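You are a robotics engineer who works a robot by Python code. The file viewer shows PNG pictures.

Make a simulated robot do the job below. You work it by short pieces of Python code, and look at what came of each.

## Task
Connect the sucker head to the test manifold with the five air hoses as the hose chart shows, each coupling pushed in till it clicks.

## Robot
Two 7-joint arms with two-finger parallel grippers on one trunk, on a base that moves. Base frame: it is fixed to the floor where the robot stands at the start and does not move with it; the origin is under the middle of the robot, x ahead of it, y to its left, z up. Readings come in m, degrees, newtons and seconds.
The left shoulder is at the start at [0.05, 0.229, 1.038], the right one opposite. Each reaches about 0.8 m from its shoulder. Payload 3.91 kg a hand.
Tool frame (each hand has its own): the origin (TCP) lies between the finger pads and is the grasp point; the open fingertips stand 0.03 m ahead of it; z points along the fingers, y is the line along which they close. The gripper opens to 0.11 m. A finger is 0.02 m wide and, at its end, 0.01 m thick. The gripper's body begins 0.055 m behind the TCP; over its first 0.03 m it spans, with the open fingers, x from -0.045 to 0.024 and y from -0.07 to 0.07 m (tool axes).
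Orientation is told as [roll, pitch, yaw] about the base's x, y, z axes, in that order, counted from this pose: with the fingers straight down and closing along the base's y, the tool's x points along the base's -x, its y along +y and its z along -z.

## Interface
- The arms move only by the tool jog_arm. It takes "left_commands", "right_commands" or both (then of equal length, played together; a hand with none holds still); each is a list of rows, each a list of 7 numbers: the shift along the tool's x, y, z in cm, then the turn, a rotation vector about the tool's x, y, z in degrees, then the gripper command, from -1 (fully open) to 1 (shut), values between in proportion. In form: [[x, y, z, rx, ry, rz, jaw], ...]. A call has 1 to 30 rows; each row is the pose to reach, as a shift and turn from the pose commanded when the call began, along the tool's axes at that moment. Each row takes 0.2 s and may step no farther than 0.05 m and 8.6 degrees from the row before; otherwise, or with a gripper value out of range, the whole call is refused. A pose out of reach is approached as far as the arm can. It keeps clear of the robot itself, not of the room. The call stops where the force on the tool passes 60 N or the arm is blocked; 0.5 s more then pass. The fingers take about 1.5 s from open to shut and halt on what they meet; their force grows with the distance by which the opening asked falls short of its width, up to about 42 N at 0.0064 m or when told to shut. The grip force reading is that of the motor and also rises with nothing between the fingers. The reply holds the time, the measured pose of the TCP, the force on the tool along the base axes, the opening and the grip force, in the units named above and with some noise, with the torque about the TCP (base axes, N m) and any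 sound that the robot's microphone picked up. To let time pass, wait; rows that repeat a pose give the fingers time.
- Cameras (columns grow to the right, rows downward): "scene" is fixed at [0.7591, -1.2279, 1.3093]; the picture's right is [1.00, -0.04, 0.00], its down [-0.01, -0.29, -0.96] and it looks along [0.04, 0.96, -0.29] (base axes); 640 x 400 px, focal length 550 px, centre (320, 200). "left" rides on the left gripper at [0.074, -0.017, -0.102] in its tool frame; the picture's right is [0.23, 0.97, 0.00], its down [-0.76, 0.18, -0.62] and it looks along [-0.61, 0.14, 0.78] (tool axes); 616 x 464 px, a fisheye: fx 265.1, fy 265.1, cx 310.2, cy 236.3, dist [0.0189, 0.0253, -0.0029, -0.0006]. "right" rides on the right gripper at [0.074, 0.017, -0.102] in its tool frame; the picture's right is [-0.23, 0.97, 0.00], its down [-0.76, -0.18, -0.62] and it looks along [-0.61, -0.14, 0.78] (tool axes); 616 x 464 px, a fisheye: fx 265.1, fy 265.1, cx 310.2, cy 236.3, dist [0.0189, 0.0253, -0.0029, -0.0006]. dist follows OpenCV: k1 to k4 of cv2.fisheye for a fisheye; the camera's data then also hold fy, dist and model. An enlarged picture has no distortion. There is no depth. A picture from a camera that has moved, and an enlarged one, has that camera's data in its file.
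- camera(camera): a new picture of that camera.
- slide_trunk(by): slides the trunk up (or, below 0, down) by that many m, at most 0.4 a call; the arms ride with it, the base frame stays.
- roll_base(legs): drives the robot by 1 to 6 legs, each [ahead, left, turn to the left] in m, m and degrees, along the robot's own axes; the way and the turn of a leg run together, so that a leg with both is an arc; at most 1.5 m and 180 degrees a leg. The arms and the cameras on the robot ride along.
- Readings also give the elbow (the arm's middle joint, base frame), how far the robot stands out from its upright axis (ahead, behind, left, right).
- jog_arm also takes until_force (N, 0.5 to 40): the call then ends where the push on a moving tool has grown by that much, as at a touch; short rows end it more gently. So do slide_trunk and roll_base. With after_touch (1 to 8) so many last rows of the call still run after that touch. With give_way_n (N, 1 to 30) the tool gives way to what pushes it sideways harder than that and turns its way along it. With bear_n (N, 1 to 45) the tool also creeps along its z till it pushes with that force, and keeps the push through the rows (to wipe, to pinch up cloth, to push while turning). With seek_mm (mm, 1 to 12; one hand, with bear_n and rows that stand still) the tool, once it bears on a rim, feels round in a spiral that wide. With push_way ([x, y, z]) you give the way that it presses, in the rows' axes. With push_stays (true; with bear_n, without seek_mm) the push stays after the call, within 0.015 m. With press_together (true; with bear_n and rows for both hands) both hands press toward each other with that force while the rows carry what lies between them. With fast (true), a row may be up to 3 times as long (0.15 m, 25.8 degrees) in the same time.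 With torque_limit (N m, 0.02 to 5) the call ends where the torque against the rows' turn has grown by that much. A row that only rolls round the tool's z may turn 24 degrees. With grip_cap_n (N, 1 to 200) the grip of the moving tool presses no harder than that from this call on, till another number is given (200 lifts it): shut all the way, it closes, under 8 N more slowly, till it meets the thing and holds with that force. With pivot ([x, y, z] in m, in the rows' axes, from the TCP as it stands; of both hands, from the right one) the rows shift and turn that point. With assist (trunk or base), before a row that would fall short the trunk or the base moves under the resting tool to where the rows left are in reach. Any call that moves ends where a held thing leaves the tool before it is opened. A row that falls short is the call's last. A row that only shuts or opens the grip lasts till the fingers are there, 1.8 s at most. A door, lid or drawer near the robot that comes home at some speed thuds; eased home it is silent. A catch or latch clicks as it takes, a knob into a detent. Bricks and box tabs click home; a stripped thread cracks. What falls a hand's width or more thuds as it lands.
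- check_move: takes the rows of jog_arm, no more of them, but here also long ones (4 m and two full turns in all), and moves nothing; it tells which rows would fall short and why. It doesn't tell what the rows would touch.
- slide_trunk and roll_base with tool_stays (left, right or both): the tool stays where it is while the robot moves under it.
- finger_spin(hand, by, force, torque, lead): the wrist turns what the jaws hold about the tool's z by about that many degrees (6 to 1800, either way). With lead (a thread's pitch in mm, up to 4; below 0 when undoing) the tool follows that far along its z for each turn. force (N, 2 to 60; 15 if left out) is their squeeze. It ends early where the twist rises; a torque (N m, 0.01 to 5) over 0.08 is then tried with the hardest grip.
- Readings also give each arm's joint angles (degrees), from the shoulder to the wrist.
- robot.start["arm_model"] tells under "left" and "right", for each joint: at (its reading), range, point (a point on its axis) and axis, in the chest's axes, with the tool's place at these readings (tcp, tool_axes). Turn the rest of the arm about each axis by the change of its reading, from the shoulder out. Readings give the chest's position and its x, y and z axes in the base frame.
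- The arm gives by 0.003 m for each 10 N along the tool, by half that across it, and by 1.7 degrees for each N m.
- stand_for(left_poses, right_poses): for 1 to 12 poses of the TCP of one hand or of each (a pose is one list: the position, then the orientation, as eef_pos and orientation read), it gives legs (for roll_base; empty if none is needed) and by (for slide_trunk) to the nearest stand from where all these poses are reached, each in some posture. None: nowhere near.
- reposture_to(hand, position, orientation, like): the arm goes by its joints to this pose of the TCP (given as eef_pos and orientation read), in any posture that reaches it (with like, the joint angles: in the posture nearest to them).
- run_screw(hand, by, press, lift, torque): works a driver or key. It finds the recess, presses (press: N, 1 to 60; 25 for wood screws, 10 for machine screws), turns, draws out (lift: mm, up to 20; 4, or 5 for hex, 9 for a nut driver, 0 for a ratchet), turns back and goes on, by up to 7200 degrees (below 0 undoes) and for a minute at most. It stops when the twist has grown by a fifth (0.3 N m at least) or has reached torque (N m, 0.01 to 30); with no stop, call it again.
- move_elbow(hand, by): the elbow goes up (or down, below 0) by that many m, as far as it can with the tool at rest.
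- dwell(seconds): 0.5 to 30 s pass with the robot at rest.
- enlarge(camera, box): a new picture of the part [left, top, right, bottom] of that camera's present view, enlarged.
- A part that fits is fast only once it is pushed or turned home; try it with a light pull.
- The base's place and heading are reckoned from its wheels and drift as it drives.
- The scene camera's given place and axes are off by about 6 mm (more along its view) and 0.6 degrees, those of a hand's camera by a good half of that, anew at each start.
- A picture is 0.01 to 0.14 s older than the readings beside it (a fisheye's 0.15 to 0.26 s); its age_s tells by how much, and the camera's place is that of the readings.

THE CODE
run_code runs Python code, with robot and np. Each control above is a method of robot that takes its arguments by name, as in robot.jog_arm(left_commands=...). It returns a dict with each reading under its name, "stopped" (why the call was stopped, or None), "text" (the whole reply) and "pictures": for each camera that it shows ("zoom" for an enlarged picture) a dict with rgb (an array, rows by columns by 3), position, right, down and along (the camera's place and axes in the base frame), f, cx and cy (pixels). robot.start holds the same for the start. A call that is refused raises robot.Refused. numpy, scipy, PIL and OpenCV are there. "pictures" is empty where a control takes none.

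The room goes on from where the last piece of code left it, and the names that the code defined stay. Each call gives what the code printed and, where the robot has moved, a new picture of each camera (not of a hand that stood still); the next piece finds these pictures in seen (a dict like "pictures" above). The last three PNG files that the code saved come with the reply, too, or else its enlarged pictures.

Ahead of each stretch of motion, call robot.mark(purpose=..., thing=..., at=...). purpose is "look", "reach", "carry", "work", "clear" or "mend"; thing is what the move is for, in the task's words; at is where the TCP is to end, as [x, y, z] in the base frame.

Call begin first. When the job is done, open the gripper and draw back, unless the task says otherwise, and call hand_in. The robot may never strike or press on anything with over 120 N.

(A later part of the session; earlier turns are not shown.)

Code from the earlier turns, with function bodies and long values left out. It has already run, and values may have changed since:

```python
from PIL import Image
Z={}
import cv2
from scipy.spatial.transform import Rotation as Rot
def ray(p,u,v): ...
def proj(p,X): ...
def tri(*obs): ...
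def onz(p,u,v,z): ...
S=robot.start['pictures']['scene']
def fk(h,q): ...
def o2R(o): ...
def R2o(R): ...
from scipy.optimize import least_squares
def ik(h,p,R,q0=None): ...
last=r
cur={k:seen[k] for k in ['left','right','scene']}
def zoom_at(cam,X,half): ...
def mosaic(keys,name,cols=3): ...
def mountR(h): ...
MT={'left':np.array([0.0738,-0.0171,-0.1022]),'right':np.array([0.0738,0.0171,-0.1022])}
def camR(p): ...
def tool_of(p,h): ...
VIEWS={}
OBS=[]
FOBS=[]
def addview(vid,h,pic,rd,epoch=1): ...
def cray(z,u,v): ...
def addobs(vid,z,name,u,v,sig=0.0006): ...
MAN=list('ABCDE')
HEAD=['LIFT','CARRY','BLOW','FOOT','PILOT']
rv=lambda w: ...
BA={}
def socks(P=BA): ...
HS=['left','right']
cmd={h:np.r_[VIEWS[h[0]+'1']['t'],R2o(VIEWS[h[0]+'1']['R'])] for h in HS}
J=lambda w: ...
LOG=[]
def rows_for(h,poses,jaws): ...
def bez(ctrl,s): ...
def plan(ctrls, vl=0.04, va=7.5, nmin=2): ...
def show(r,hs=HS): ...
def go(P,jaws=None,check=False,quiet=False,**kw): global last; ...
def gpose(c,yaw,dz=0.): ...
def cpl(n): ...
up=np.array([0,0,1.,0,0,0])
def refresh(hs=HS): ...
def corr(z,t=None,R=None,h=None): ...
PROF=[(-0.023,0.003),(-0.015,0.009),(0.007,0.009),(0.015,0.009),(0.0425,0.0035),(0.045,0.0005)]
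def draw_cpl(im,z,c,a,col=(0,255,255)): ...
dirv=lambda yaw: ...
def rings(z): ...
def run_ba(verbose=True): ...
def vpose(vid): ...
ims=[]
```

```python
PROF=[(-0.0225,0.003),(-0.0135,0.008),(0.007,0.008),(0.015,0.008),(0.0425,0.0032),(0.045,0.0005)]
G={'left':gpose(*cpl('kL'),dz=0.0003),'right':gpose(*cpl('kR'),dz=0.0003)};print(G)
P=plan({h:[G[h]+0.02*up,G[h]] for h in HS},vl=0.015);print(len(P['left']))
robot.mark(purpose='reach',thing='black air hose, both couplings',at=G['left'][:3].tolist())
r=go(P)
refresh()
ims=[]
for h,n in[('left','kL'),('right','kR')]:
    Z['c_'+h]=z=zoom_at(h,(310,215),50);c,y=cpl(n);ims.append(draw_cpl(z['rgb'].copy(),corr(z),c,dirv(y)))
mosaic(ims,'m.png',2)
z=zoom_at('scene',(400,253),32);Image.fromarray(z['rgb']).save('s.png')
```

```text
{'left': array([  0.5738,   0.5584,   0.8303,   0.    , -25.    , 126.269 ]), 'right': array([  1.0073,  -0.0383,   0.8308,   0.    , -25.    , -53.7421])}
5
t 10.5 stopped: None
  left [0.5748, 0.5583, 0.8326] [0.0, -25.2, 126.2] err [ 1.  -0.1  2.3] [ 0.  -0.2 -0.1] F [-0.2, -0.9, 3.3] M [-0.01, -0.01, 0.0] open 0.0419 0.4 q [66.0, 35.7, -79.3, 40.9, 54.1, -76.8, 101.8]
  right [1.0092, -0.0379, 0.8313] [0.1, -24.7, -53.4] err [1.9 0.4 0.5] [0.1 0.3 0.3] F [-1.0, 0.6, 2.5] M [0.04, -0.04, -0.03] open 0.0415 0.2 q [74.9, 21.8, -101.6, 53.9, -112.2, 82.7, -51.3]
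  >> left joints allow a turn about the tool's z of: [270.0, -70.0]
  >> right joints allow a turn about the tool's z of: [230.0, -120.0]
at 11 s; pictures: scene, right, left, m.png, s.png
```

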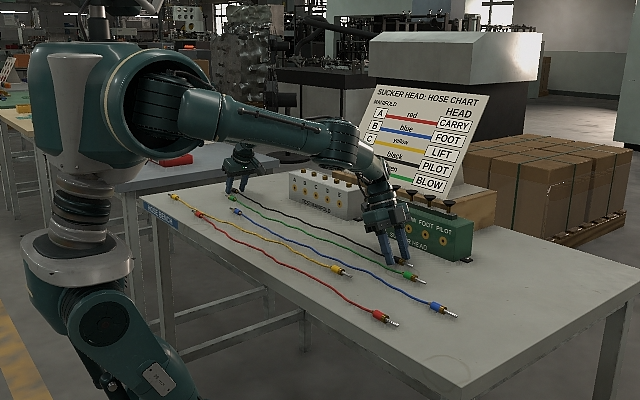

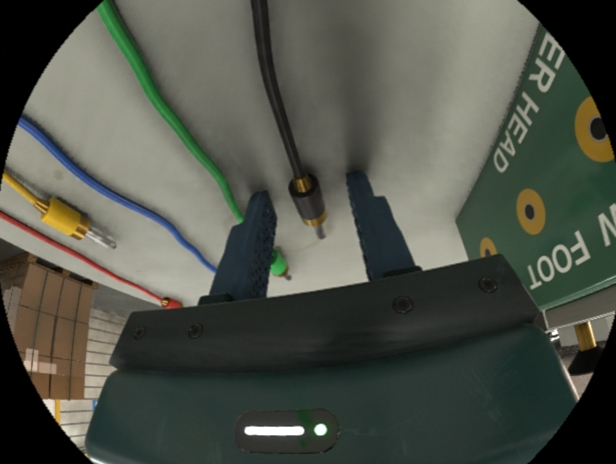

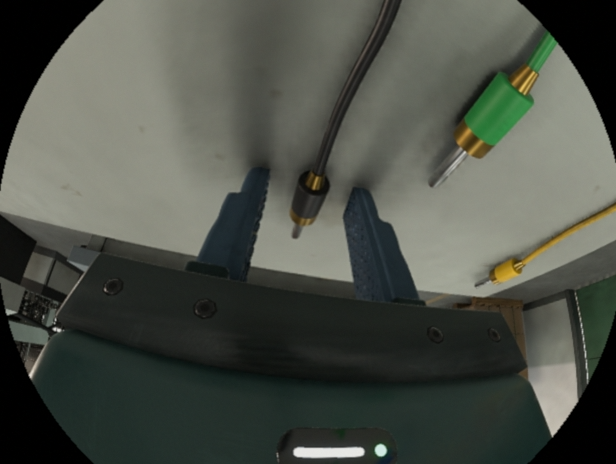

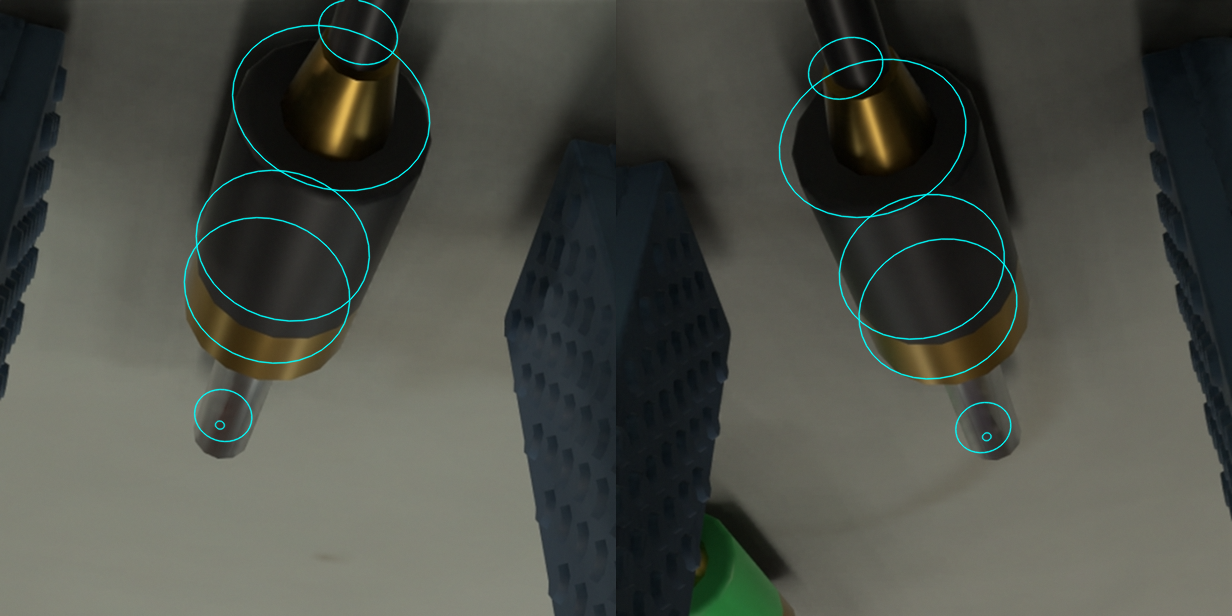

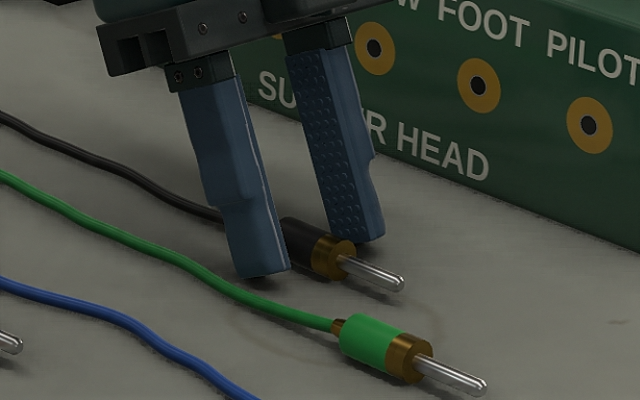

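```python
addview('l3','left',cur['left'],last);addview('r3','right',cur['right'],last)
for vid,k,d in [('l3','c_left',dict(kLj=(359,46),kLt=(221,440))),('r3','c_right',dict(kRj=(857-616,67),kRt=(995-616,441)))]:
    for n,(u,v) in d.items():addobs(vid,k,n,u,v,0.002)
z=zoom_at('right',(531,211),26);e=rings(z);print(e)
if e:addobs('r3',z,'FOOT',e[0][0],e[0][1],0.001)
robot.mark(purpose='reach',thing='black air hose, both couplings',at=(cmd['left'][:3]+[0,0,.0015]).tolist())
P={'left':[cmd['left']+0.0016*up]*3,'right':[cmd['right']+0.0014*up]*3}
r=go(P,{h:[J(0.03),1,1] for h in HS})
refresh()
for h in HS:Z['d_'+h]=zoom_at(h,(310,205),42)
mosaic(['d_left','d_right'],'m.png',2)
z=zoom_at('scene',(400,253),32);Image.fromarray(z['rgb']).save('s.png')
```

```text
[(259.2, 331.5, 122.2, 135.6)]
t 11.6 stopped: None
  left [0.5749, 0.5582, 0.8326] [0.0, -25.2, 126.2] err [ 1.1 -0.2  0.7] [ 0.  -0.2 -0.1] F [0.4, 0.6, 0.2] M [0.0, 0.02, 0.01] open 0.0143 42.1 q [66.0, 35.9, -79.3, 41.4, 54.0, -77.0, 102.0]
  right [1.0097, -0.0379, 0.8323] [0.0, -24.9, -53.9] err [2.4 0.4 0.1] [ 0.   0.1 -0.2] F [-0.7, 0.4, -0.1] M [-0.02, 0.01, -0.01] open 0.0147 42.0 q [75.0, 21.8, -101.5, 53.6, -112.1, 82.9, -51.2]
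  >> left_mean force: [0.44, 0.06, 0.33]
  >> right_mean force: [-0.12, -0.42, -0.23]
  >> left joints allow a turn about the tool's z of: [270.0, -70.0]
  >> right joints allow a turn about the tool's z of: [230.0, -120.0]
at 12 s; pictures: scene, right, left, m.png, s.png
```

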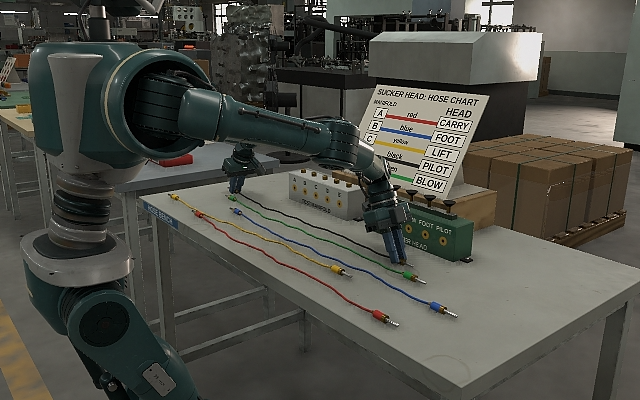

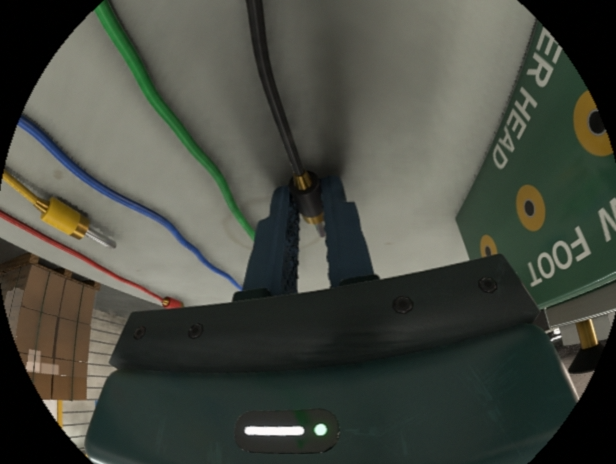

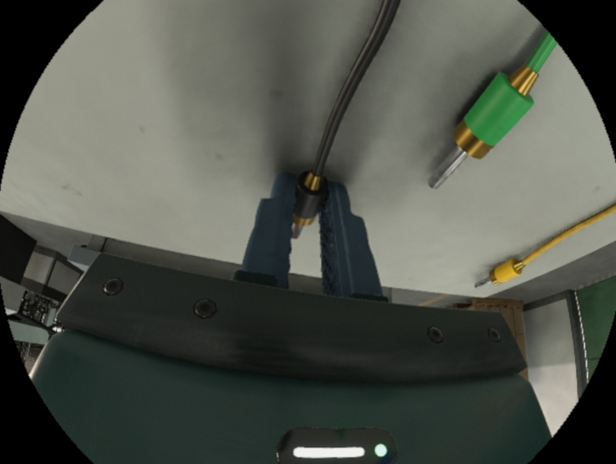

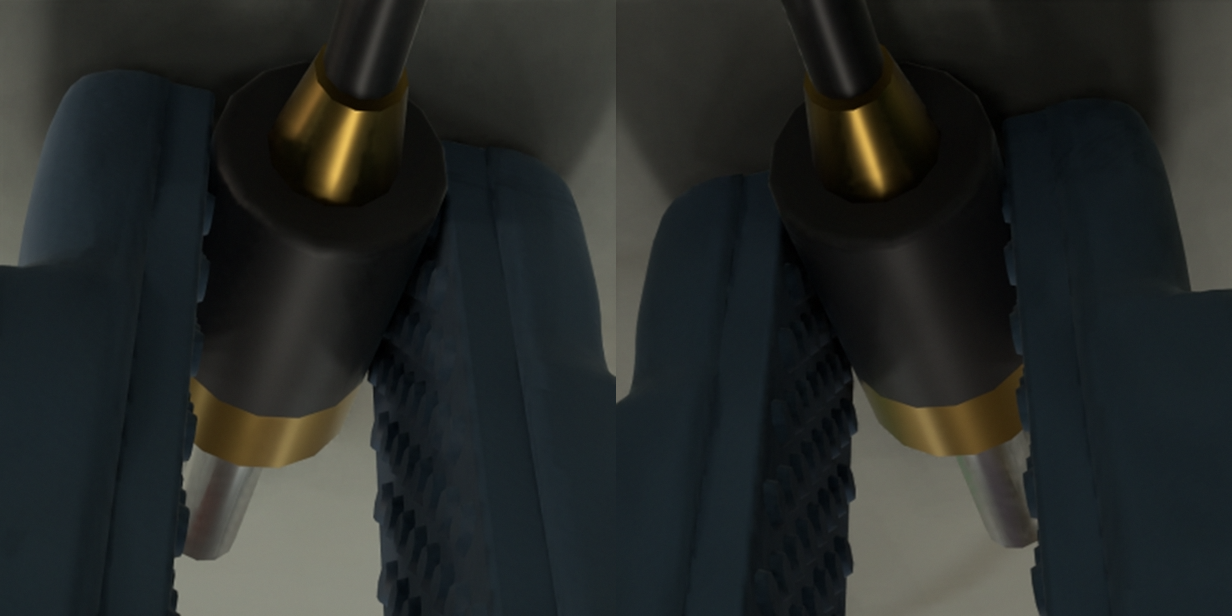

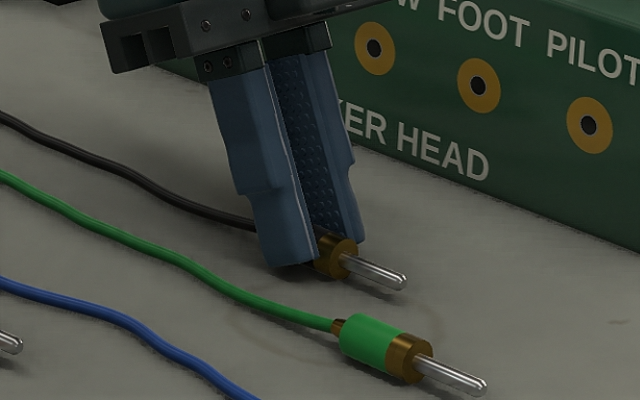

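```python
import inspect
# pin the bench top to the touched height: one more observation-like prior through the finger length
_ls=least_squares
def run_ba(verbose=True):
    vids=list(VIEWS);lms=sorted({o[1] for o in OBS if o[1] not in MAN+HEAD})
    P={k:BA[k] for k in['cl','cr','cs','odo','sock','fin']}
    for v in vids:P['v'+v]=np.zeros(6)
    CS=camR(S);MR={h:mountR(h) for h in HS}
    def campose(P,vid):
        if vid=='S':
            c=P['cs'];R=CS@rv(c[3:]);t=S['position']+CS@c[:3];ep=0
        else:
            V=VIEWS[vid];h=V['h'];c=P['c'+h[0]];d=P['v'+vid];Rt=rv(d[3:])@V['R'];t=V['t']+d[:3]+Rt@(MT[h]+c[:3]);R=Rt@MR[h]@rv(c[3:]);ep=V['epoch']
        if ep==0:
            o=P['odo'];Q=rv([0,0,o[2]]);c0=np.array([.38,-.16,0]);t=Q@(t-c0)+c0+[o[0],o[1],0];R=Q@R
        return t,R
    for n in lms:
        o=[x for x in OBS if x[1]==n][-1];t,R=campose(P,o[0]);d=R@o[2];P['L'+n]=t+d*(.805-t[2])/d[2]
    for k in P:
        if k in BA:P[k]=BA[k].copy()
    keys=list(P);idx=np.cumsum([0]+[len(P[k]) for k in keys])
    un=lambda x:{k:x[idx[i]:idx[i+1]] for i,k in enumerate(keys)}
    def f(x,det=False):
        P=un(x);res=[];cp={v:campose(P,v) for v in vids+['S']};SK=socks(P);D=[]
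        for vid,n,d,s in OBS:
            t,R=cp[vid];X=SK[n] if n in SK else P['L'+n];e=R.T@(X-t);e=(e/np.linalg.norm(e)-d)/s;res.append(e)
            if det:D.append((vid,n,np.linalg.norm(e)))
        F=P['fin'];RC={h:MR[h]@rv(P['c'+h[0]][3:]) for h in HS}
        for h,sx,sy,op,d in FOBS:
            c=P['c'+h[0]];X=np.array([F[0]+sx*F[1],sy*(op/2+F[2]),F[3]]);e=RC[h].T@(X-MT[h]-c[:3]);e=(e/np.linalg.norm(e)-d)/0.0015;res.append(e)
            if det:D.append((h,'fin',np.linalg.norm(e)))
        if det:return D
        for h in HS:
            c=P['c'+h[0]];res.append(MR[h].T@c[:3]/[.003,.003,.01]);res.append(c[3:]/.006)
        res.append(P['cs']/np.r_[.006,.006,.02,[.01]*3]);res.append(P['odo']/[.01,.01,.015])
        for v in vids:res.append(P['v'+v]/np.r_[[.0008]*3,[.0015]*3])
        s=P['sock'];res.append([(s[2]-s[5])/.001,(s[6]-s[7])/.01,(P['Ls1'][2]-.8)/.0007,(P['LkRj'][2]-.808)/.0007]);res.append((F-[0,.01,.001,.03])/[.0005,.001,.003,.002])
        return np.concatenate(res)
    r=least_squares(f,np.concatenate([P[k] for k in keys]),x_scale=0.001,loss='soft_l1',f_scale=2,max_nfev=15)
    BA.update({k:v.copy() for k,v in un(r.x).items()})
    sd=un(np.sqrt(np.diag(np.linalg.pinv(r.jac.T@r.jac))))
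    if verbose:
        print('cost',r.cost,len(OBS),[(a,b,round(float(c),1)) for a,b,c in f(r.x,True) if c>2.5])
        for k in['cl','cr','fin','sock']:print(k,(BA[k]*1000).round(1),'+-',(sd[k]*1000).round(1))
run_ba()
for k in BA:
    if k[0] in'v':print(k,BA[k])
YAW=float(np.degrees(BA['sock'][6:8].mean()));U=dirv(YAW);Vv=dirv(YAW+90);U6=np.r_[U,0,0,0];V6=np.r_[Vv,0,0,0];print(YAW)
def prepose(n,gap=0.012):return gpose(socks()[n]-(0.045+gap)*U,YAW,dz=0.0005)
TG={'left':'D','right':'PILOT'}
G={h:prepose(TG[h]) for h in HS};print(G)
P=plan({'left':[cmd['left']+0.11*up-0.03*V6,G['left']+0.06*up-0.04*U6,G['left']],'right':[cmd['right']+0.07*up,G['right']+0.02*up-0.03*U6,G['right']]},vl=0.035,va=7);print(len(P['left']))
robot.mark(purpose='carry',thing='black air hose to manifold D and head PILOT',at=G['left'][:3].tolist())
r=go(P,check=True)
refresh()
for h in HS:Z['e_'+h]=zoom_at(h,(310,220),42)
mosaic(['e_left','e_right'],'m.png',2)
zs=[zoom_at('scene',proj(corr(S,h='scene'),socks()[TG[h]]-0.03*U),32) for h in HS];mosaic([z['rgb'] for z in zs],'s.png',2)
```

```text
cost 29.00269507989637 98 []
cl [-6.9  2.5  9.5 -1.3 -1.5  1.4] +- [0.5 0.3 0.8 2.3 1.7 1.2]
cr [-2.1 -1.2  5.  -4.7  5.2  6.6] +- [0.5 0.3 0.7 1.7 1.4 1.2]
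fin [-0.4  9.6  0.7 29.2] +- [0.4 0.1 0.2 0.8]
sock [ 835.7  378.2  845.2 1060.3   71.4  845.3  631.9  631.6   55.1] +- [0.5 0.5 0.7 0.6 0.5 0.7 2.1 1.4 0.1]
vl0 [ 0.0003  0.0004 -0.0006 -0.0005 -0.0002  0.0001]
vr0 [-0.0004 -0.0004  0.0001  0.0002 -0.0005  0.    ]
vl1 [-0.0001 -0.0002 -0.0004  0.0004  0.0007 -0.0013]
vr1 [ 0.0006 -0.0001 -0.0004  0.0001 -0.      0.0002]
vl2 [-0.0003  0.0004  0.003   0.0004  0.0002  0.0003]
vr2 [ 0.0001  0.0004  0.0007 -0.0001  0.0004  0.0001]
vl3 [ 0.0002 -0.0001 -0.0004 -0.0001 -0.0001 -0.0001]
vr3 [-0.0004 -0.0004 -0.0003 -0.0003  0.0004  0.0003]
36.19522417433615
{'left': array([  0.8118,   0.2924,   0.8696,   0.    , -25.    ,  36.1952]), 'right': array([  1.0689,  -0.0589,   0.8697,   0.    , -25.    ,  36.1952])}
16
t 15.3 stopped: None
  left [0.8114, 0.2936, 0.8693] [0.2, -24.9, 36.0] err [-0.4  1.2 -0.3] [ 0.2  0.1 -0.2] F [0.3, 0.9, 0.4] M [0.0, 0.03, 0.01] open 0.0143 42.4 q [71.7, 22.0, -89.3, 70.6, 54.7, -63.7, 56.7]
  right [1.0707, -0.0595, 0.8705] [-0.1, -24.9, 36.2] err [ 1.8 -0.6  0.8] [-0.1  0.1  0. ] F [0.1, 0.1, 0.3] M [0.01, 0.02, 0.02] open 0.0145 42.3 q [81.6, 44.9, -106.0, 72.4, -105.3, 46.2, -142.7]
  >> left joints allow a turn about the tool's z of: [240.0, -170.0]
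  >> right joints allow a turn about the tool's z of: [350.0, -30.0]
at 15 s; pictures: scene, right, left, m.png, s.png
```

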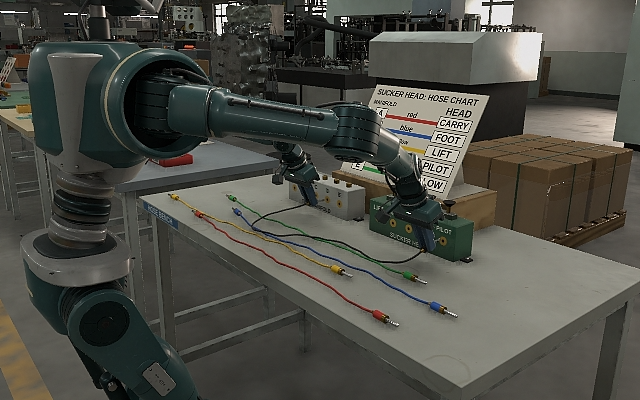

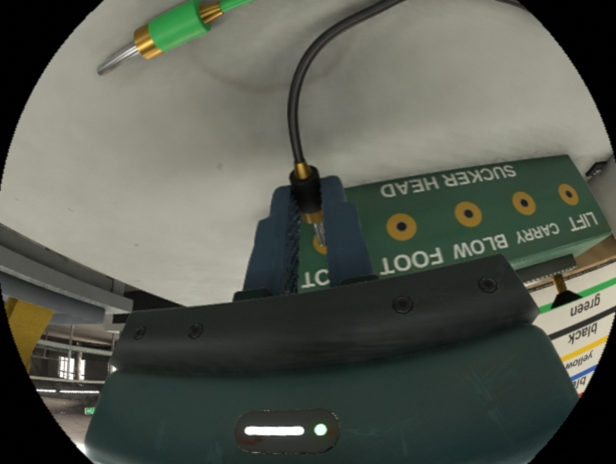

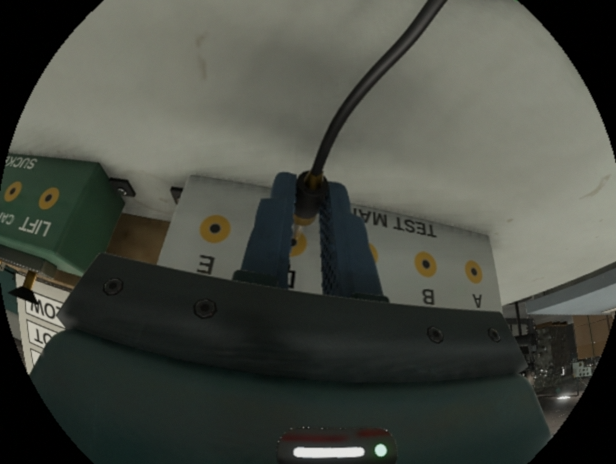

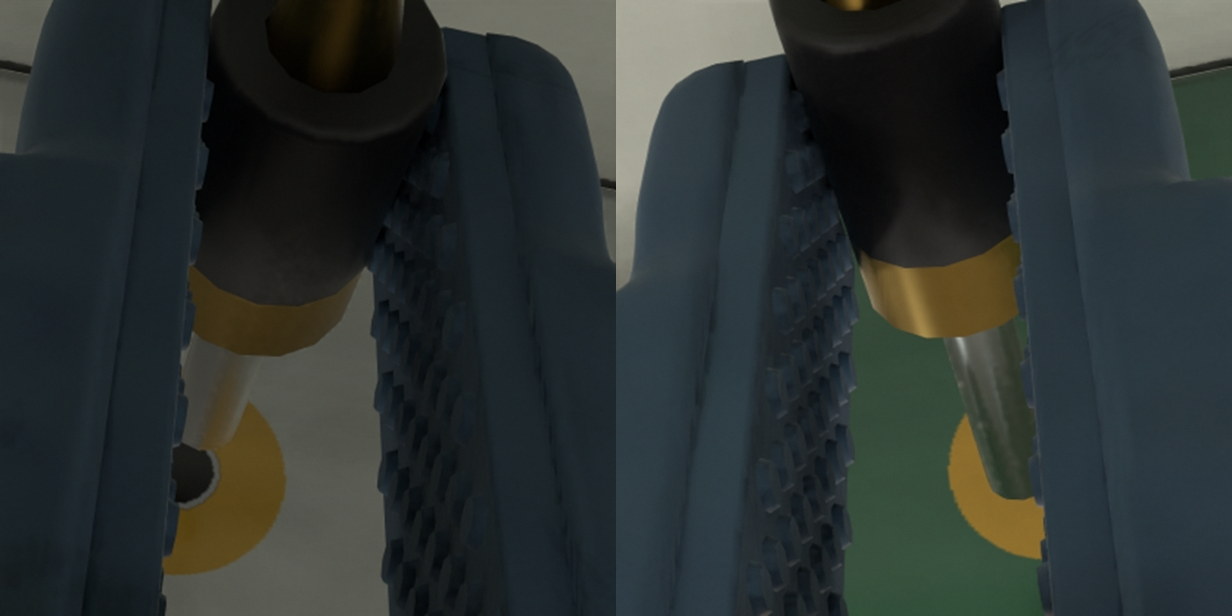

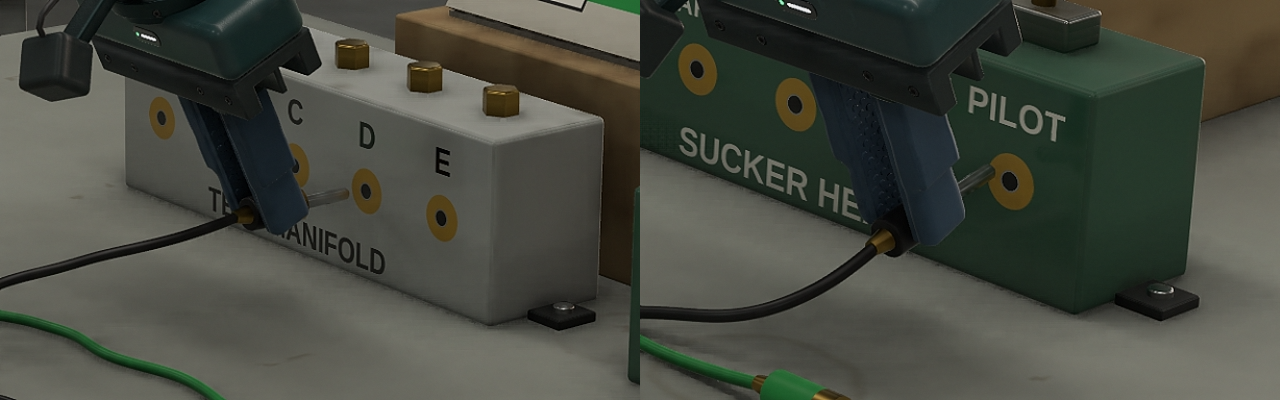

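```python
VN=[4]
def see_sockets(hs=HS):
    ids={}
    for h in hs:
        vid=h[0]+str(VN[0]);addview(vid,h,cur[h],last);ids[h]=vid;V=VIEWS[vid];pc=corr(cur[h],V['t'],V['R'],h);got=[]
        for n,X in socks().items():
            uv=proj(pc,X)
            if np.hypot(uv[0]-310,uv[1]-236)>265 or abs(uv[0]-310)<50:continue
            z=zoom_at(h,uv,22);pr=proj(corr(z,V['t'],V['R']),X)
            for e in rings(z):
                o,d=ray(corr(z,V['t'],V['R']),e[0],e[1]);miss=np.linalg.norm(np.cross(X-o,d))
                if miss<0.006:addobs(vid,z,n,e[0],e[1],0.0007);got.append((n,round(miss*1000,1)))
        print(h,vid,got)
    VN[0]+=1;return ids
ids=see_sockets();run_ba()
def gam(im,g=0.65):return (255*(im/255.)**g).astype(np.uint8)
def views(hs=HS):
    W={}
    for h in hs:
        t,R=vpose(ids[h]);print(h,'true-cmd',((t-cmd[h][:3])*1000).round(1),(R2o(R)-cmd[h][3:]).round(2))
        zh=corr(zoom_at(h,(310,205),52),t,R)
        u,v=proj(corr(S,h='scene'),socks()[TG[h]]-0.04*U)
        zs=robot.enlarge(camera='scene',box=[int(u-27),int(v-17),int(u+27),int(v+17)])['pictures']['zoom'];zs=corr(zs,h='scene')
        W[h]=(zh,zs)
    return W
W=views()
mosaic([gam(W[h][0]['rgb']) for h in HS],'m.png',2);mosaic([gam(W[h][1]['rgb']) for h in HS],'s.png',2)
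```

```text
left l4 [('A', np.float64(0.8)), ('B', np.float64(0.7)), ('E', np.float64(0.5)), ('LIFT', np.float64(0.2))]
right r4 [('LIFT', np.float64(0.1)), ('CARRY', np.float64(0.3)), ('BLOW', np.float64(0.5)), ('FOOT', np.float64(0.8))]
cost 30.231268154335744 106 []
cl [-6.9  2.5  9.6 -1.2 -1.3  1.8] +- [0.5 0.2 0.7 2.3 1.6 1.1]
cr [-2.1 -1.3  5.  -4.5  5.8  6.7] +- [0.4 0.2 0.7 1.7 1.3 1. ]
fin [-0.4  9.6  0.7 29.2] +- [0.4 0.1 0.2 0.8]
sock [ 835.5  378.4  845.2 1060.1   71.6  845.4  632.6  631.9   55.1] +- [0.4 0.5 0.7 0.5 0.4 0.6 1.8 1.4 0.1]
left true-cmd [ 0.1  1.2 -0.7] [ 0.23  0.05 -0.18]
right true-cmd [ 1.2 -0.7  0.7] [-0.09  0.08 -0.03]
at 15 s; pictures: m.png, s.png
```

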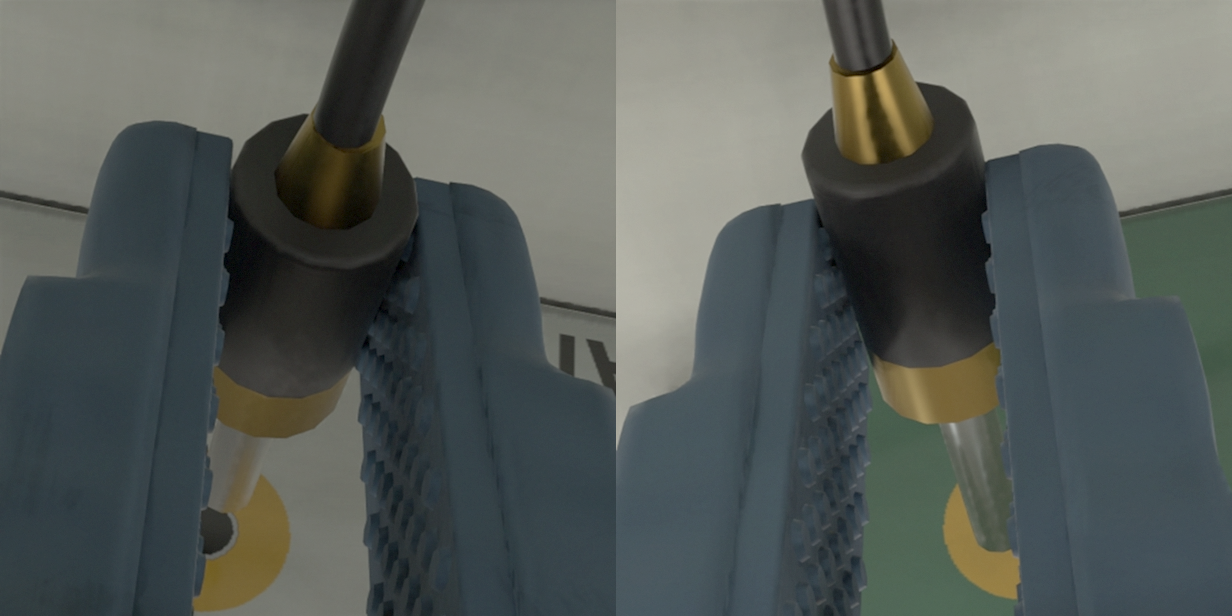

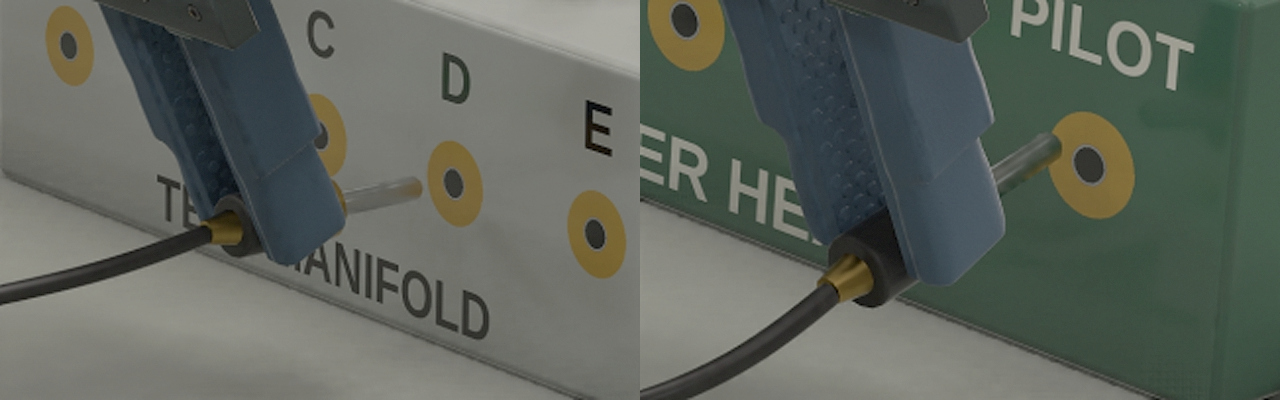

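```python
INH={}
def fit_inhand(h,hj,ht,sj=None,st=None):
    zh,zs=W[h];t,R=vpose(ids[h])
    def model(x):
        c=np.array([x[0],x[1],x[2]]);al=np.radians(25)-x[3]   # x[3]: nose up
        a=np.array([-np.cos(al)*np.cos(x[4]),np.sin(x[4]),np.sin(al)*np.cos(x[4])]);return c,a
    def f(x):
        c,a=model(x);C=t+R@c;A=R@a;res=[]
        for z,uv,s,sg in[(zh,hj,-0.0225,.0002),(zh,ht,.0425,.0002),(zs,sj,-0.0225,.0005),(zs,st,.0425,.0005)]:
            if uv is None:continue
            o,d=ray(z,*uv);res.append(np.cross(C+s*A-o,d)/sg)
        res.append([x[1]/.0003,x[4]/.01,(x[0]+.0017)/.003,(x[2]-.027)/.003]);return np.concatenate(res)
    r=least_squares(f,[-.0017,0,.027,0,0]);c,a=model(r.x);INH[h]=(c,a)
    C=t+R@c;A=R@a;d=C+.045*A-socks()[TG[h]]
    print(h,'c',(c*1000).round(1),'nose up',np.degrees(r.x[3:]).round(1),'cost',round(r.cost,1),'tip-socket uvz',(np.array([d@U,d@Vv,d[2]])*1000).round(1))
    out=[]
    for z in W[h]:
        im=draw_cpl(gam(z['rgb']),z,C,A)
        for n,X in socks().items():
            uv=proj(z,X)-.5
            if abs(uv).max()<2000:cv2.drawMarker(im,(int(round(uv[0])),int(round(uv[1]))),(255,0,0),cv2.MARKER_CROSS,9,1)
        out.append(im)
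    return out
a=fit_inhand('left',(349,121),(229,491),(213,236),(413,187))
b=fit_inhand('right',(862-616,53),(995-616,529),(830-640,290),(1048-640,147))
mosaic([a[0],b[0]],'m.png',2);mosaic([a[1],b[1]],'s.png',2)
zc=corr(Z['head'],h='scene');zr=corr(Z['a_rh'],*vpose('r1'))
for s_,r_ in[((208,29),(517,422)),((285,50),(387,444)),((364,73),(261,464)),((450,98),(139,483))]:
    X,e=tri((zc,*s_),(zr,*r_));d=X-socks()['BLOW'];print('sucker',d@U,d@Vv,X[2],e)
print(np.linalg.norm(onz(zr,107,483,X[2])-onz(zr,173,483,X[2])))
```

```text
left c [-2.9  0.2 27.7] nose up [1.2 0.7] cost 3.0 tip-socket uvz [-9.9  1.4  0.7]
right c [ 1.3 -0.2 29.2] nose up [14.6 -0.8] cost 2.1 tip-socket uvz [-14.7  -2.5   9.3]
sucker 0.03751380474716717 0.09053230323414947 0.9307772883407439 [0.24, 0.24]
sucker 0.038209397152533506 0.029991069238170732 0.931023379914447 [0.02, 0.02]
sucker 0.03729724810745042 -0.030091211396147774 0.9313698894587917 [0.12, 0.12]
sucker 0.03726372650899666 -0.09031706996689232 0.9311152458656523 [0.05, 0.05]
0.03144878949427704
at 15 s; pictures: m.png, s.png
```

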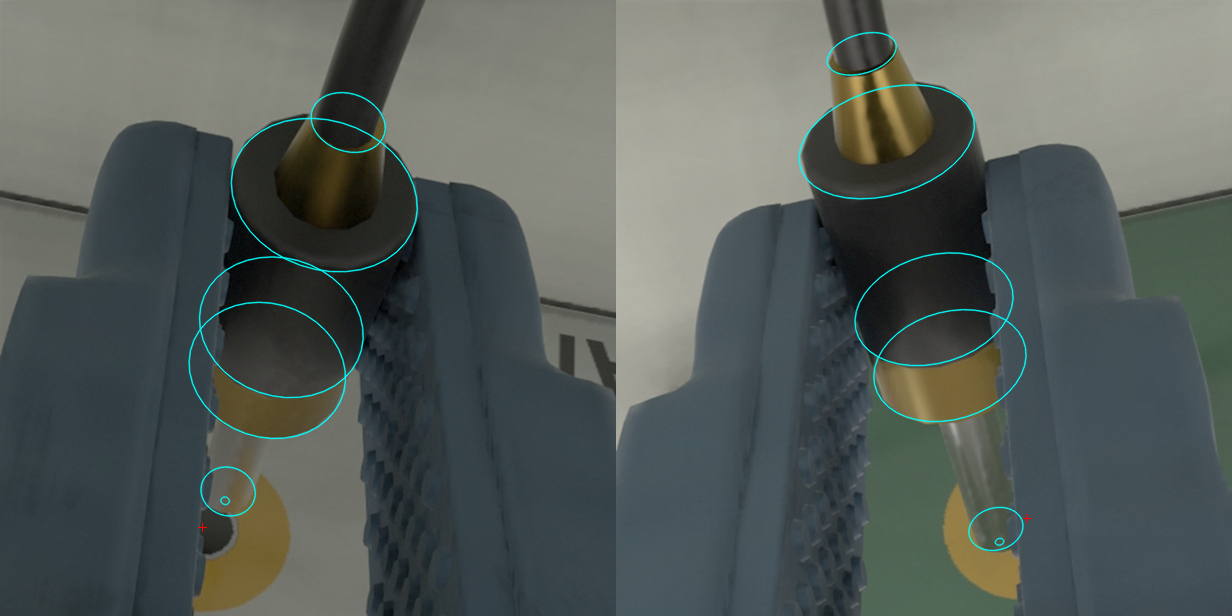

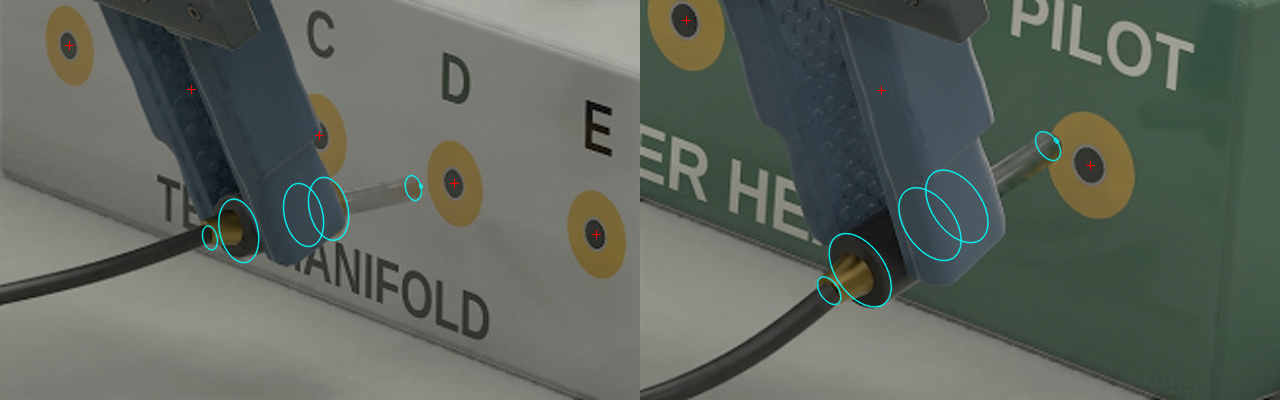

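```python
c0=np.array([-.0025,0,.0275]);a0=np.array([-.906,0,.423]);O=socks()['BLOW']
uvz=lambda X:np.array([(X-O)@U,(X-O)@Vv,X[2]])
st={h:LOG[-2][0][h] for h in HS}
for i in range(-1,len(P['left'])):
    o=[]
    for h in HS:
        q=st[h] if i<0 else P[h][i];R=o2R(q[3:]);o.append((q[:3]+R@(c0-.0225*a0),q[:3]+R@(c0+.045*a0),q[5]))
    print(i,'jj',round(np.linalg.norm(o[0][0]-o[1][0]),4),'Lj',uvz(o[0][0]),'Rj',uvz(o[1][0]),'Rtip',uvz(o[1][1]),round(o[1][2]))
print(LOG[-1][1]['text'])
z=robot.enlarge(camera='scene',box=[200,170,460,332])
```

```text
-1 jj 0.7204 Lj [-0.105   0.6715  0.8081] Rj [-0.1076 -0.0489  0.8083] Rtip [-0.1075 -0.1164  0.8083] -54
0 jj 0.716 Lj [-0.1051  0.6664  0.8208] Rj [-0.1076 -0.0496  0.8212] Rtip [-0.1062 -0.1171  0.8212] -53
1 jj 0.7022 Lj [-0.1056  0.6494  0.8421] Rj [-0.1078 -0.0527  0.8361] Rtip [-0.1004 -0.1198  0.8361] -47
2 jj 0.6782 Lj [-0.1066  0.6213  0.8609] Rj [-0.108  -0.0567  0.8452] Rtip [-0.093  -0.1225  0.8452] -41
3 jj 0.6543 Lj [-0.1075  0.5932  0.8726] Rj [-0.108  -0.0608  0.8509] Rtip [-0.0857 -0.1245  0.8509] -35
4 jj 0.6316 Lj [-0.1082  0.5662  0.8802] Rj [-0.1078 -0.065   0.8549] Rtip [-0.0785 -0.1257  0.8549] -28
5 jj 0.6097 Lj [-0.1087  0.5399  0.8853] Rj [-0.1075 -0.0692  0.8577] Rtip [-0.0715 -0.1263  0.8577] -22
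6 jj 0.5884 Lj [-0.1088  0.5141  0.8887] Rj [-0.1069 -0.0736  0.8596] Rtip [-0.0647 -0.1263  0.8596] -15
7 jj 0.5676 Lj [-0.1086  0.4887  0.8905] Rj [-0.1061 -0.0781  0.8608] Rtip [-0.0582 -0.1257  0.8608] -9
8 jj 0.5471 Lj [-0.1081  0.4637  0.891 ] Rj [-0.105  -0.0826  0.8614] Rtip [-0.0521 -0.1245  0.8614] -2
9 jj 0.5269 Lj [-0.1071  0.4389  0.8902] Rj [-0.1035 -0.0872  0.8614] Rtip [-0.0462 -0.1229  0.8614] 4
10 jj 0.507 Lj [-0.1054  0.4144  0.8881] Rj [-0.1017 -0.0919  0.8609] Rtip [-0.0407 -0.1209  0.8608] 11
11 jj 0.4873 Lj [-0.103   0.3901  0.8843] Rj [-0.0992 -0.0966  0.8597] Rtip [-0.0354 -0.1185  0.8596] 17
12 jj 0.4677 Lj [-0.0993  0.3659  0.8783] Rj [-0.096  -0.1013  0.8577] Rtip [-0.0301 -0.1159  0.8576] 24
13 jj 0.4483 Lj [-0.093   0.3419  0.8682] Rj [-0.0911 -0.1061  0.8544] Rtip [-0.024  -0.1132  0.8544] 30
14 jj 0.4367 Lj [-0.0847  0.3274  0.8549] Rj [-0.0855 -0.1093  0.8506] Rtip [-0.0181 -0.1113  0.8505] 34
15 jj 0.4354 Lj [-0.0786  0.3248  0.8457] Rj [-0.0786 -0.1106  0.8458] Rtip [-0.0111 -0.1106  0.8458] 36
time_s: 15.3
left_eef_pos: [0.8114, 0.2936, 0.8693]
left_orientation: [0.2, -24.9, 36.0]
left_ft_force: [0.3, 0.9, 0.4]
left_moment: [0.0, 0.03, 0.01]
left_opening: 0.0143
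left_gripper_force: 42.4
left_joint angles: [71.7, 22.0, -89.3, 70.6, 54.7, -63.7, 56.7]
left_elbow: [0.4614, 0.2992, 1.1059]
right_eef_pos: [1.0707, -0.0595, 0.8705]
right_orientation: [-0.1, -24.9, 36.2]
right_ft_force: [0.1, 0.1, 0.3]
right_moment: [0.01, 0.02, 0.02]
right_opening: 0.0145
right_gripper_force: 42.3
right_joint angles: [81.6, 44.9, -106.0, 72.4, -105.3, 46.2, -142.7]
right_elbow: [0.8693, -0.3437, 1.1556]
left joints allow a turn about the tool's z of: [240.0, -170.0]
right joints allow a turn about the tool's z of: [350.0, -30.0]
trunk travel left (down, up): [-0.417, 0.086]
robot x, y, heading: [0.3833, -0.1626, 36.4]
stands out: [0.635, 0.295, 0.39, 0.5]
chest position: [0.3852, -0.162, 1.1976]
chest axes: [[0.807, 0.5905, 0.0], [-0.5905, 0.807, 0.0], [0.0, 0.0, 1.0]]
at 15 s; pictures: 091_zoom.png
```

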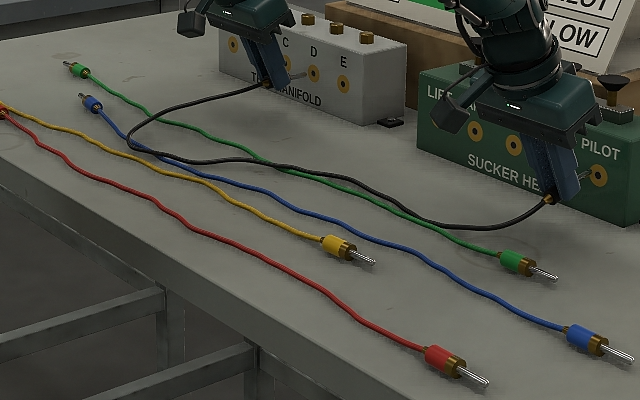

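```python
def aligned(h,gap,frac=1.):
    t,R=vpose(ids[h]);c,a=INH[h];A=R@a;o=R2o(R)
    nose=np.degrees(np.arcsin(A[2]))
    o2=np.array([0,o[1]+frac*nose,YAW]);R2=o2R(o2)
    t2=socks()[TG[h]]-gap*U-R2@(c+.045*a)
    return CM0[h]+np.r_[t2-t,o2-o]
CM0={h:cmd[h].copy() for h in HS}
h='left'
poses=[aligned(h,g) for g in[0.006,0.002,-0.003,-0.008,-0.013,-0.018,-0.023,-0.028,-0.031]];print(poses[0]-cmd[h])
robot.mark(purpose='work',thing='black hose coupling into manifold socket D',at=poses[-1][:3].tolist())
r=go({h:poses},until_force=8)
def depth(h,r=None):
    r=r or last;c,a=INH[h];d=np.array(r[h+'_eef_pos'])+o2R(r[h+'_orientation'])@(c+.045*a)-socks()[TG[h]];F=np.array(r.get(h+'_mean force',r[h+'_ft_force']))
    print(h,'tip uvz',(np.array([d@U,d@Vv,d[2]])*1000).round(1),'F uvz',np.array([F@U,F@Vv,F[2]]).round(1));return d@U
depth(h)
def quick(hs=HS):
    refresh(hs);A=[];B=[]
    for h in hs:
        z=zoom_at(h,(310,205),52);t,R=tool_of(z,h);t=(t+z['tcp'])/2;c,a=INH[h];zh=corr(z,t,R)
        u,v=proj(corr(S,h='scene'),socks()[TG[h]]-0.03*U)
        zs=corr(robot.enlarge(camera='scene',box=[int(u-27),int(v-17),int(u+27),int(v+17)])['pictures']['zoom'],h='scene')
        A.append(draw_cpl(gam(zh['rgb']),zh,t+R@c,R@a));B.append(gam(zs['rgb']))
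    mosaic(A,'m.png',len(hs));mosaic(B,'s.png',len(hs))
quick()
```

```text
[ 0.0043  0.0015  0.0005 -0.2335  1.1671  0.178 ]
t 17.6 stopped: stopped in row 9 (left hand): the force on the tool changed by as much as was asked; the commanded pose now lies on the row's line, as far along as the tool got
  left [0.8367, 0.3096, 0.8698] [-0.1, -23.6, 36.7] err [0. 0. 0.] [0. 0. 0.] F [-2.2, 1.5, 0.4] M [0.08, -0.01, 0.06] open 0.0143 41.6 q [72.0, 16.7, -87.1, 58.4, 58.5, -62.5, 49.0]
  >> left joints allow a turn about the tool's z of: [220.0, -170.0]
  >> stopped in row 9 (left hand): the force on the tool changed by as much as was asked; the commanded pose now lies on the row's line, as far along as the tool got
left tip uvz [19.1  0.   0.2] F uvz [-0.9  2.5  0.4]
at 18 s; pictures: scene, left, m.png, s.png
```

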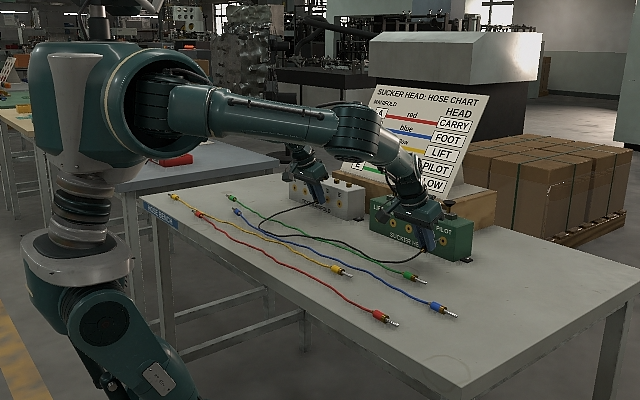

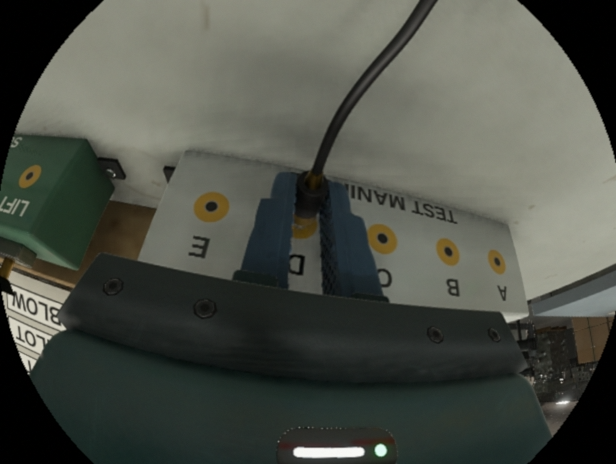

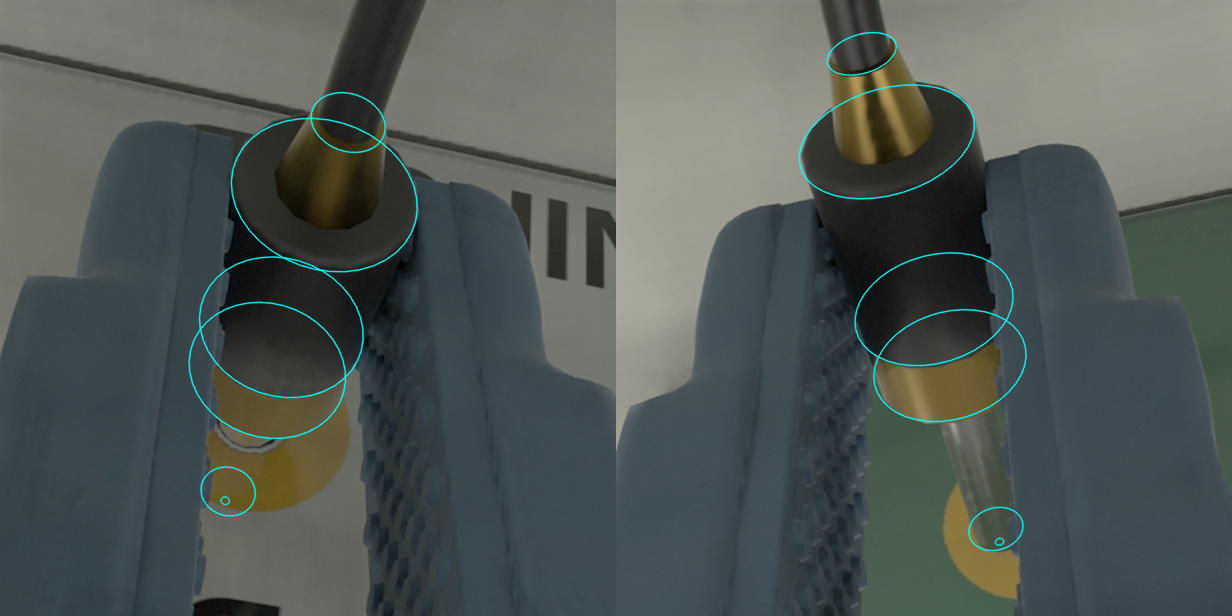

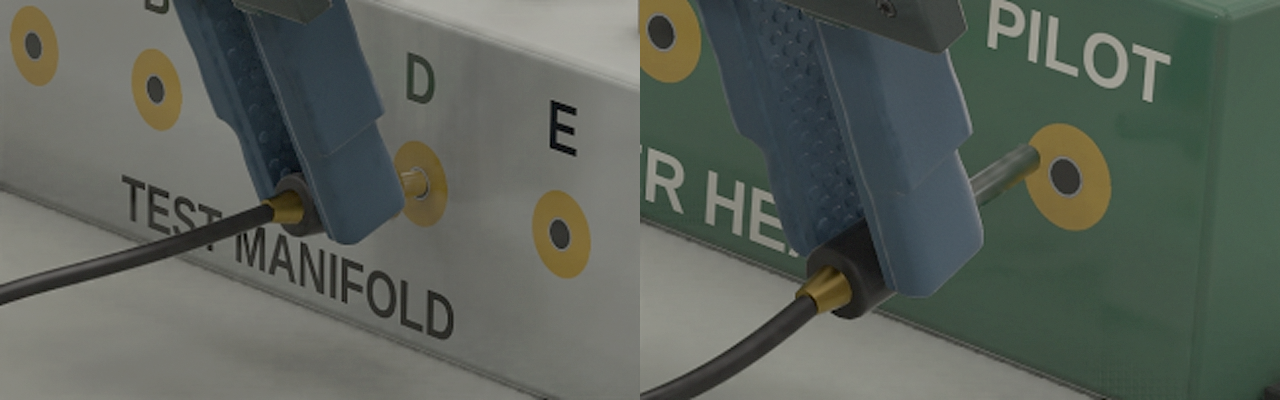

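```python
h='left';p0=cmd[h].copy();p0[3:]=poses[-1][3:]
ps=[p0+d*U6 for d in[0.004,0.008,0.011,0.013,0.013,0.013]]
r=go({h:ps});depth(h);quick([h])
```

```text
t 18.8 stopped: None
  left [0.843, 0.315, 0.8698] [0.0, -23.5, 36.4] err [-4.2 -2.3  0. ] [0.2 0.3 0. ] F [-14.2, -3.4, 1.2] M [0.05, 0.15, 0.2] open 0.0143 41.8 q [72.0, 14.8, -86.5, 54.2, 59.4, -61.8, 46.3]
  >> left_mean force: [-14.79, -4.35, 1.49]
  >> right_mean force: [-0.22, 0.24, 0.17]
  >> left joints allow a turn about the tool's z of: [220.0, -170.0]
left tip uvz [27.3  0.4  0.1] F uvz [-14.5   5.2   1.5]
at 19 s; pictures: scene, left, m.png, s.png
```

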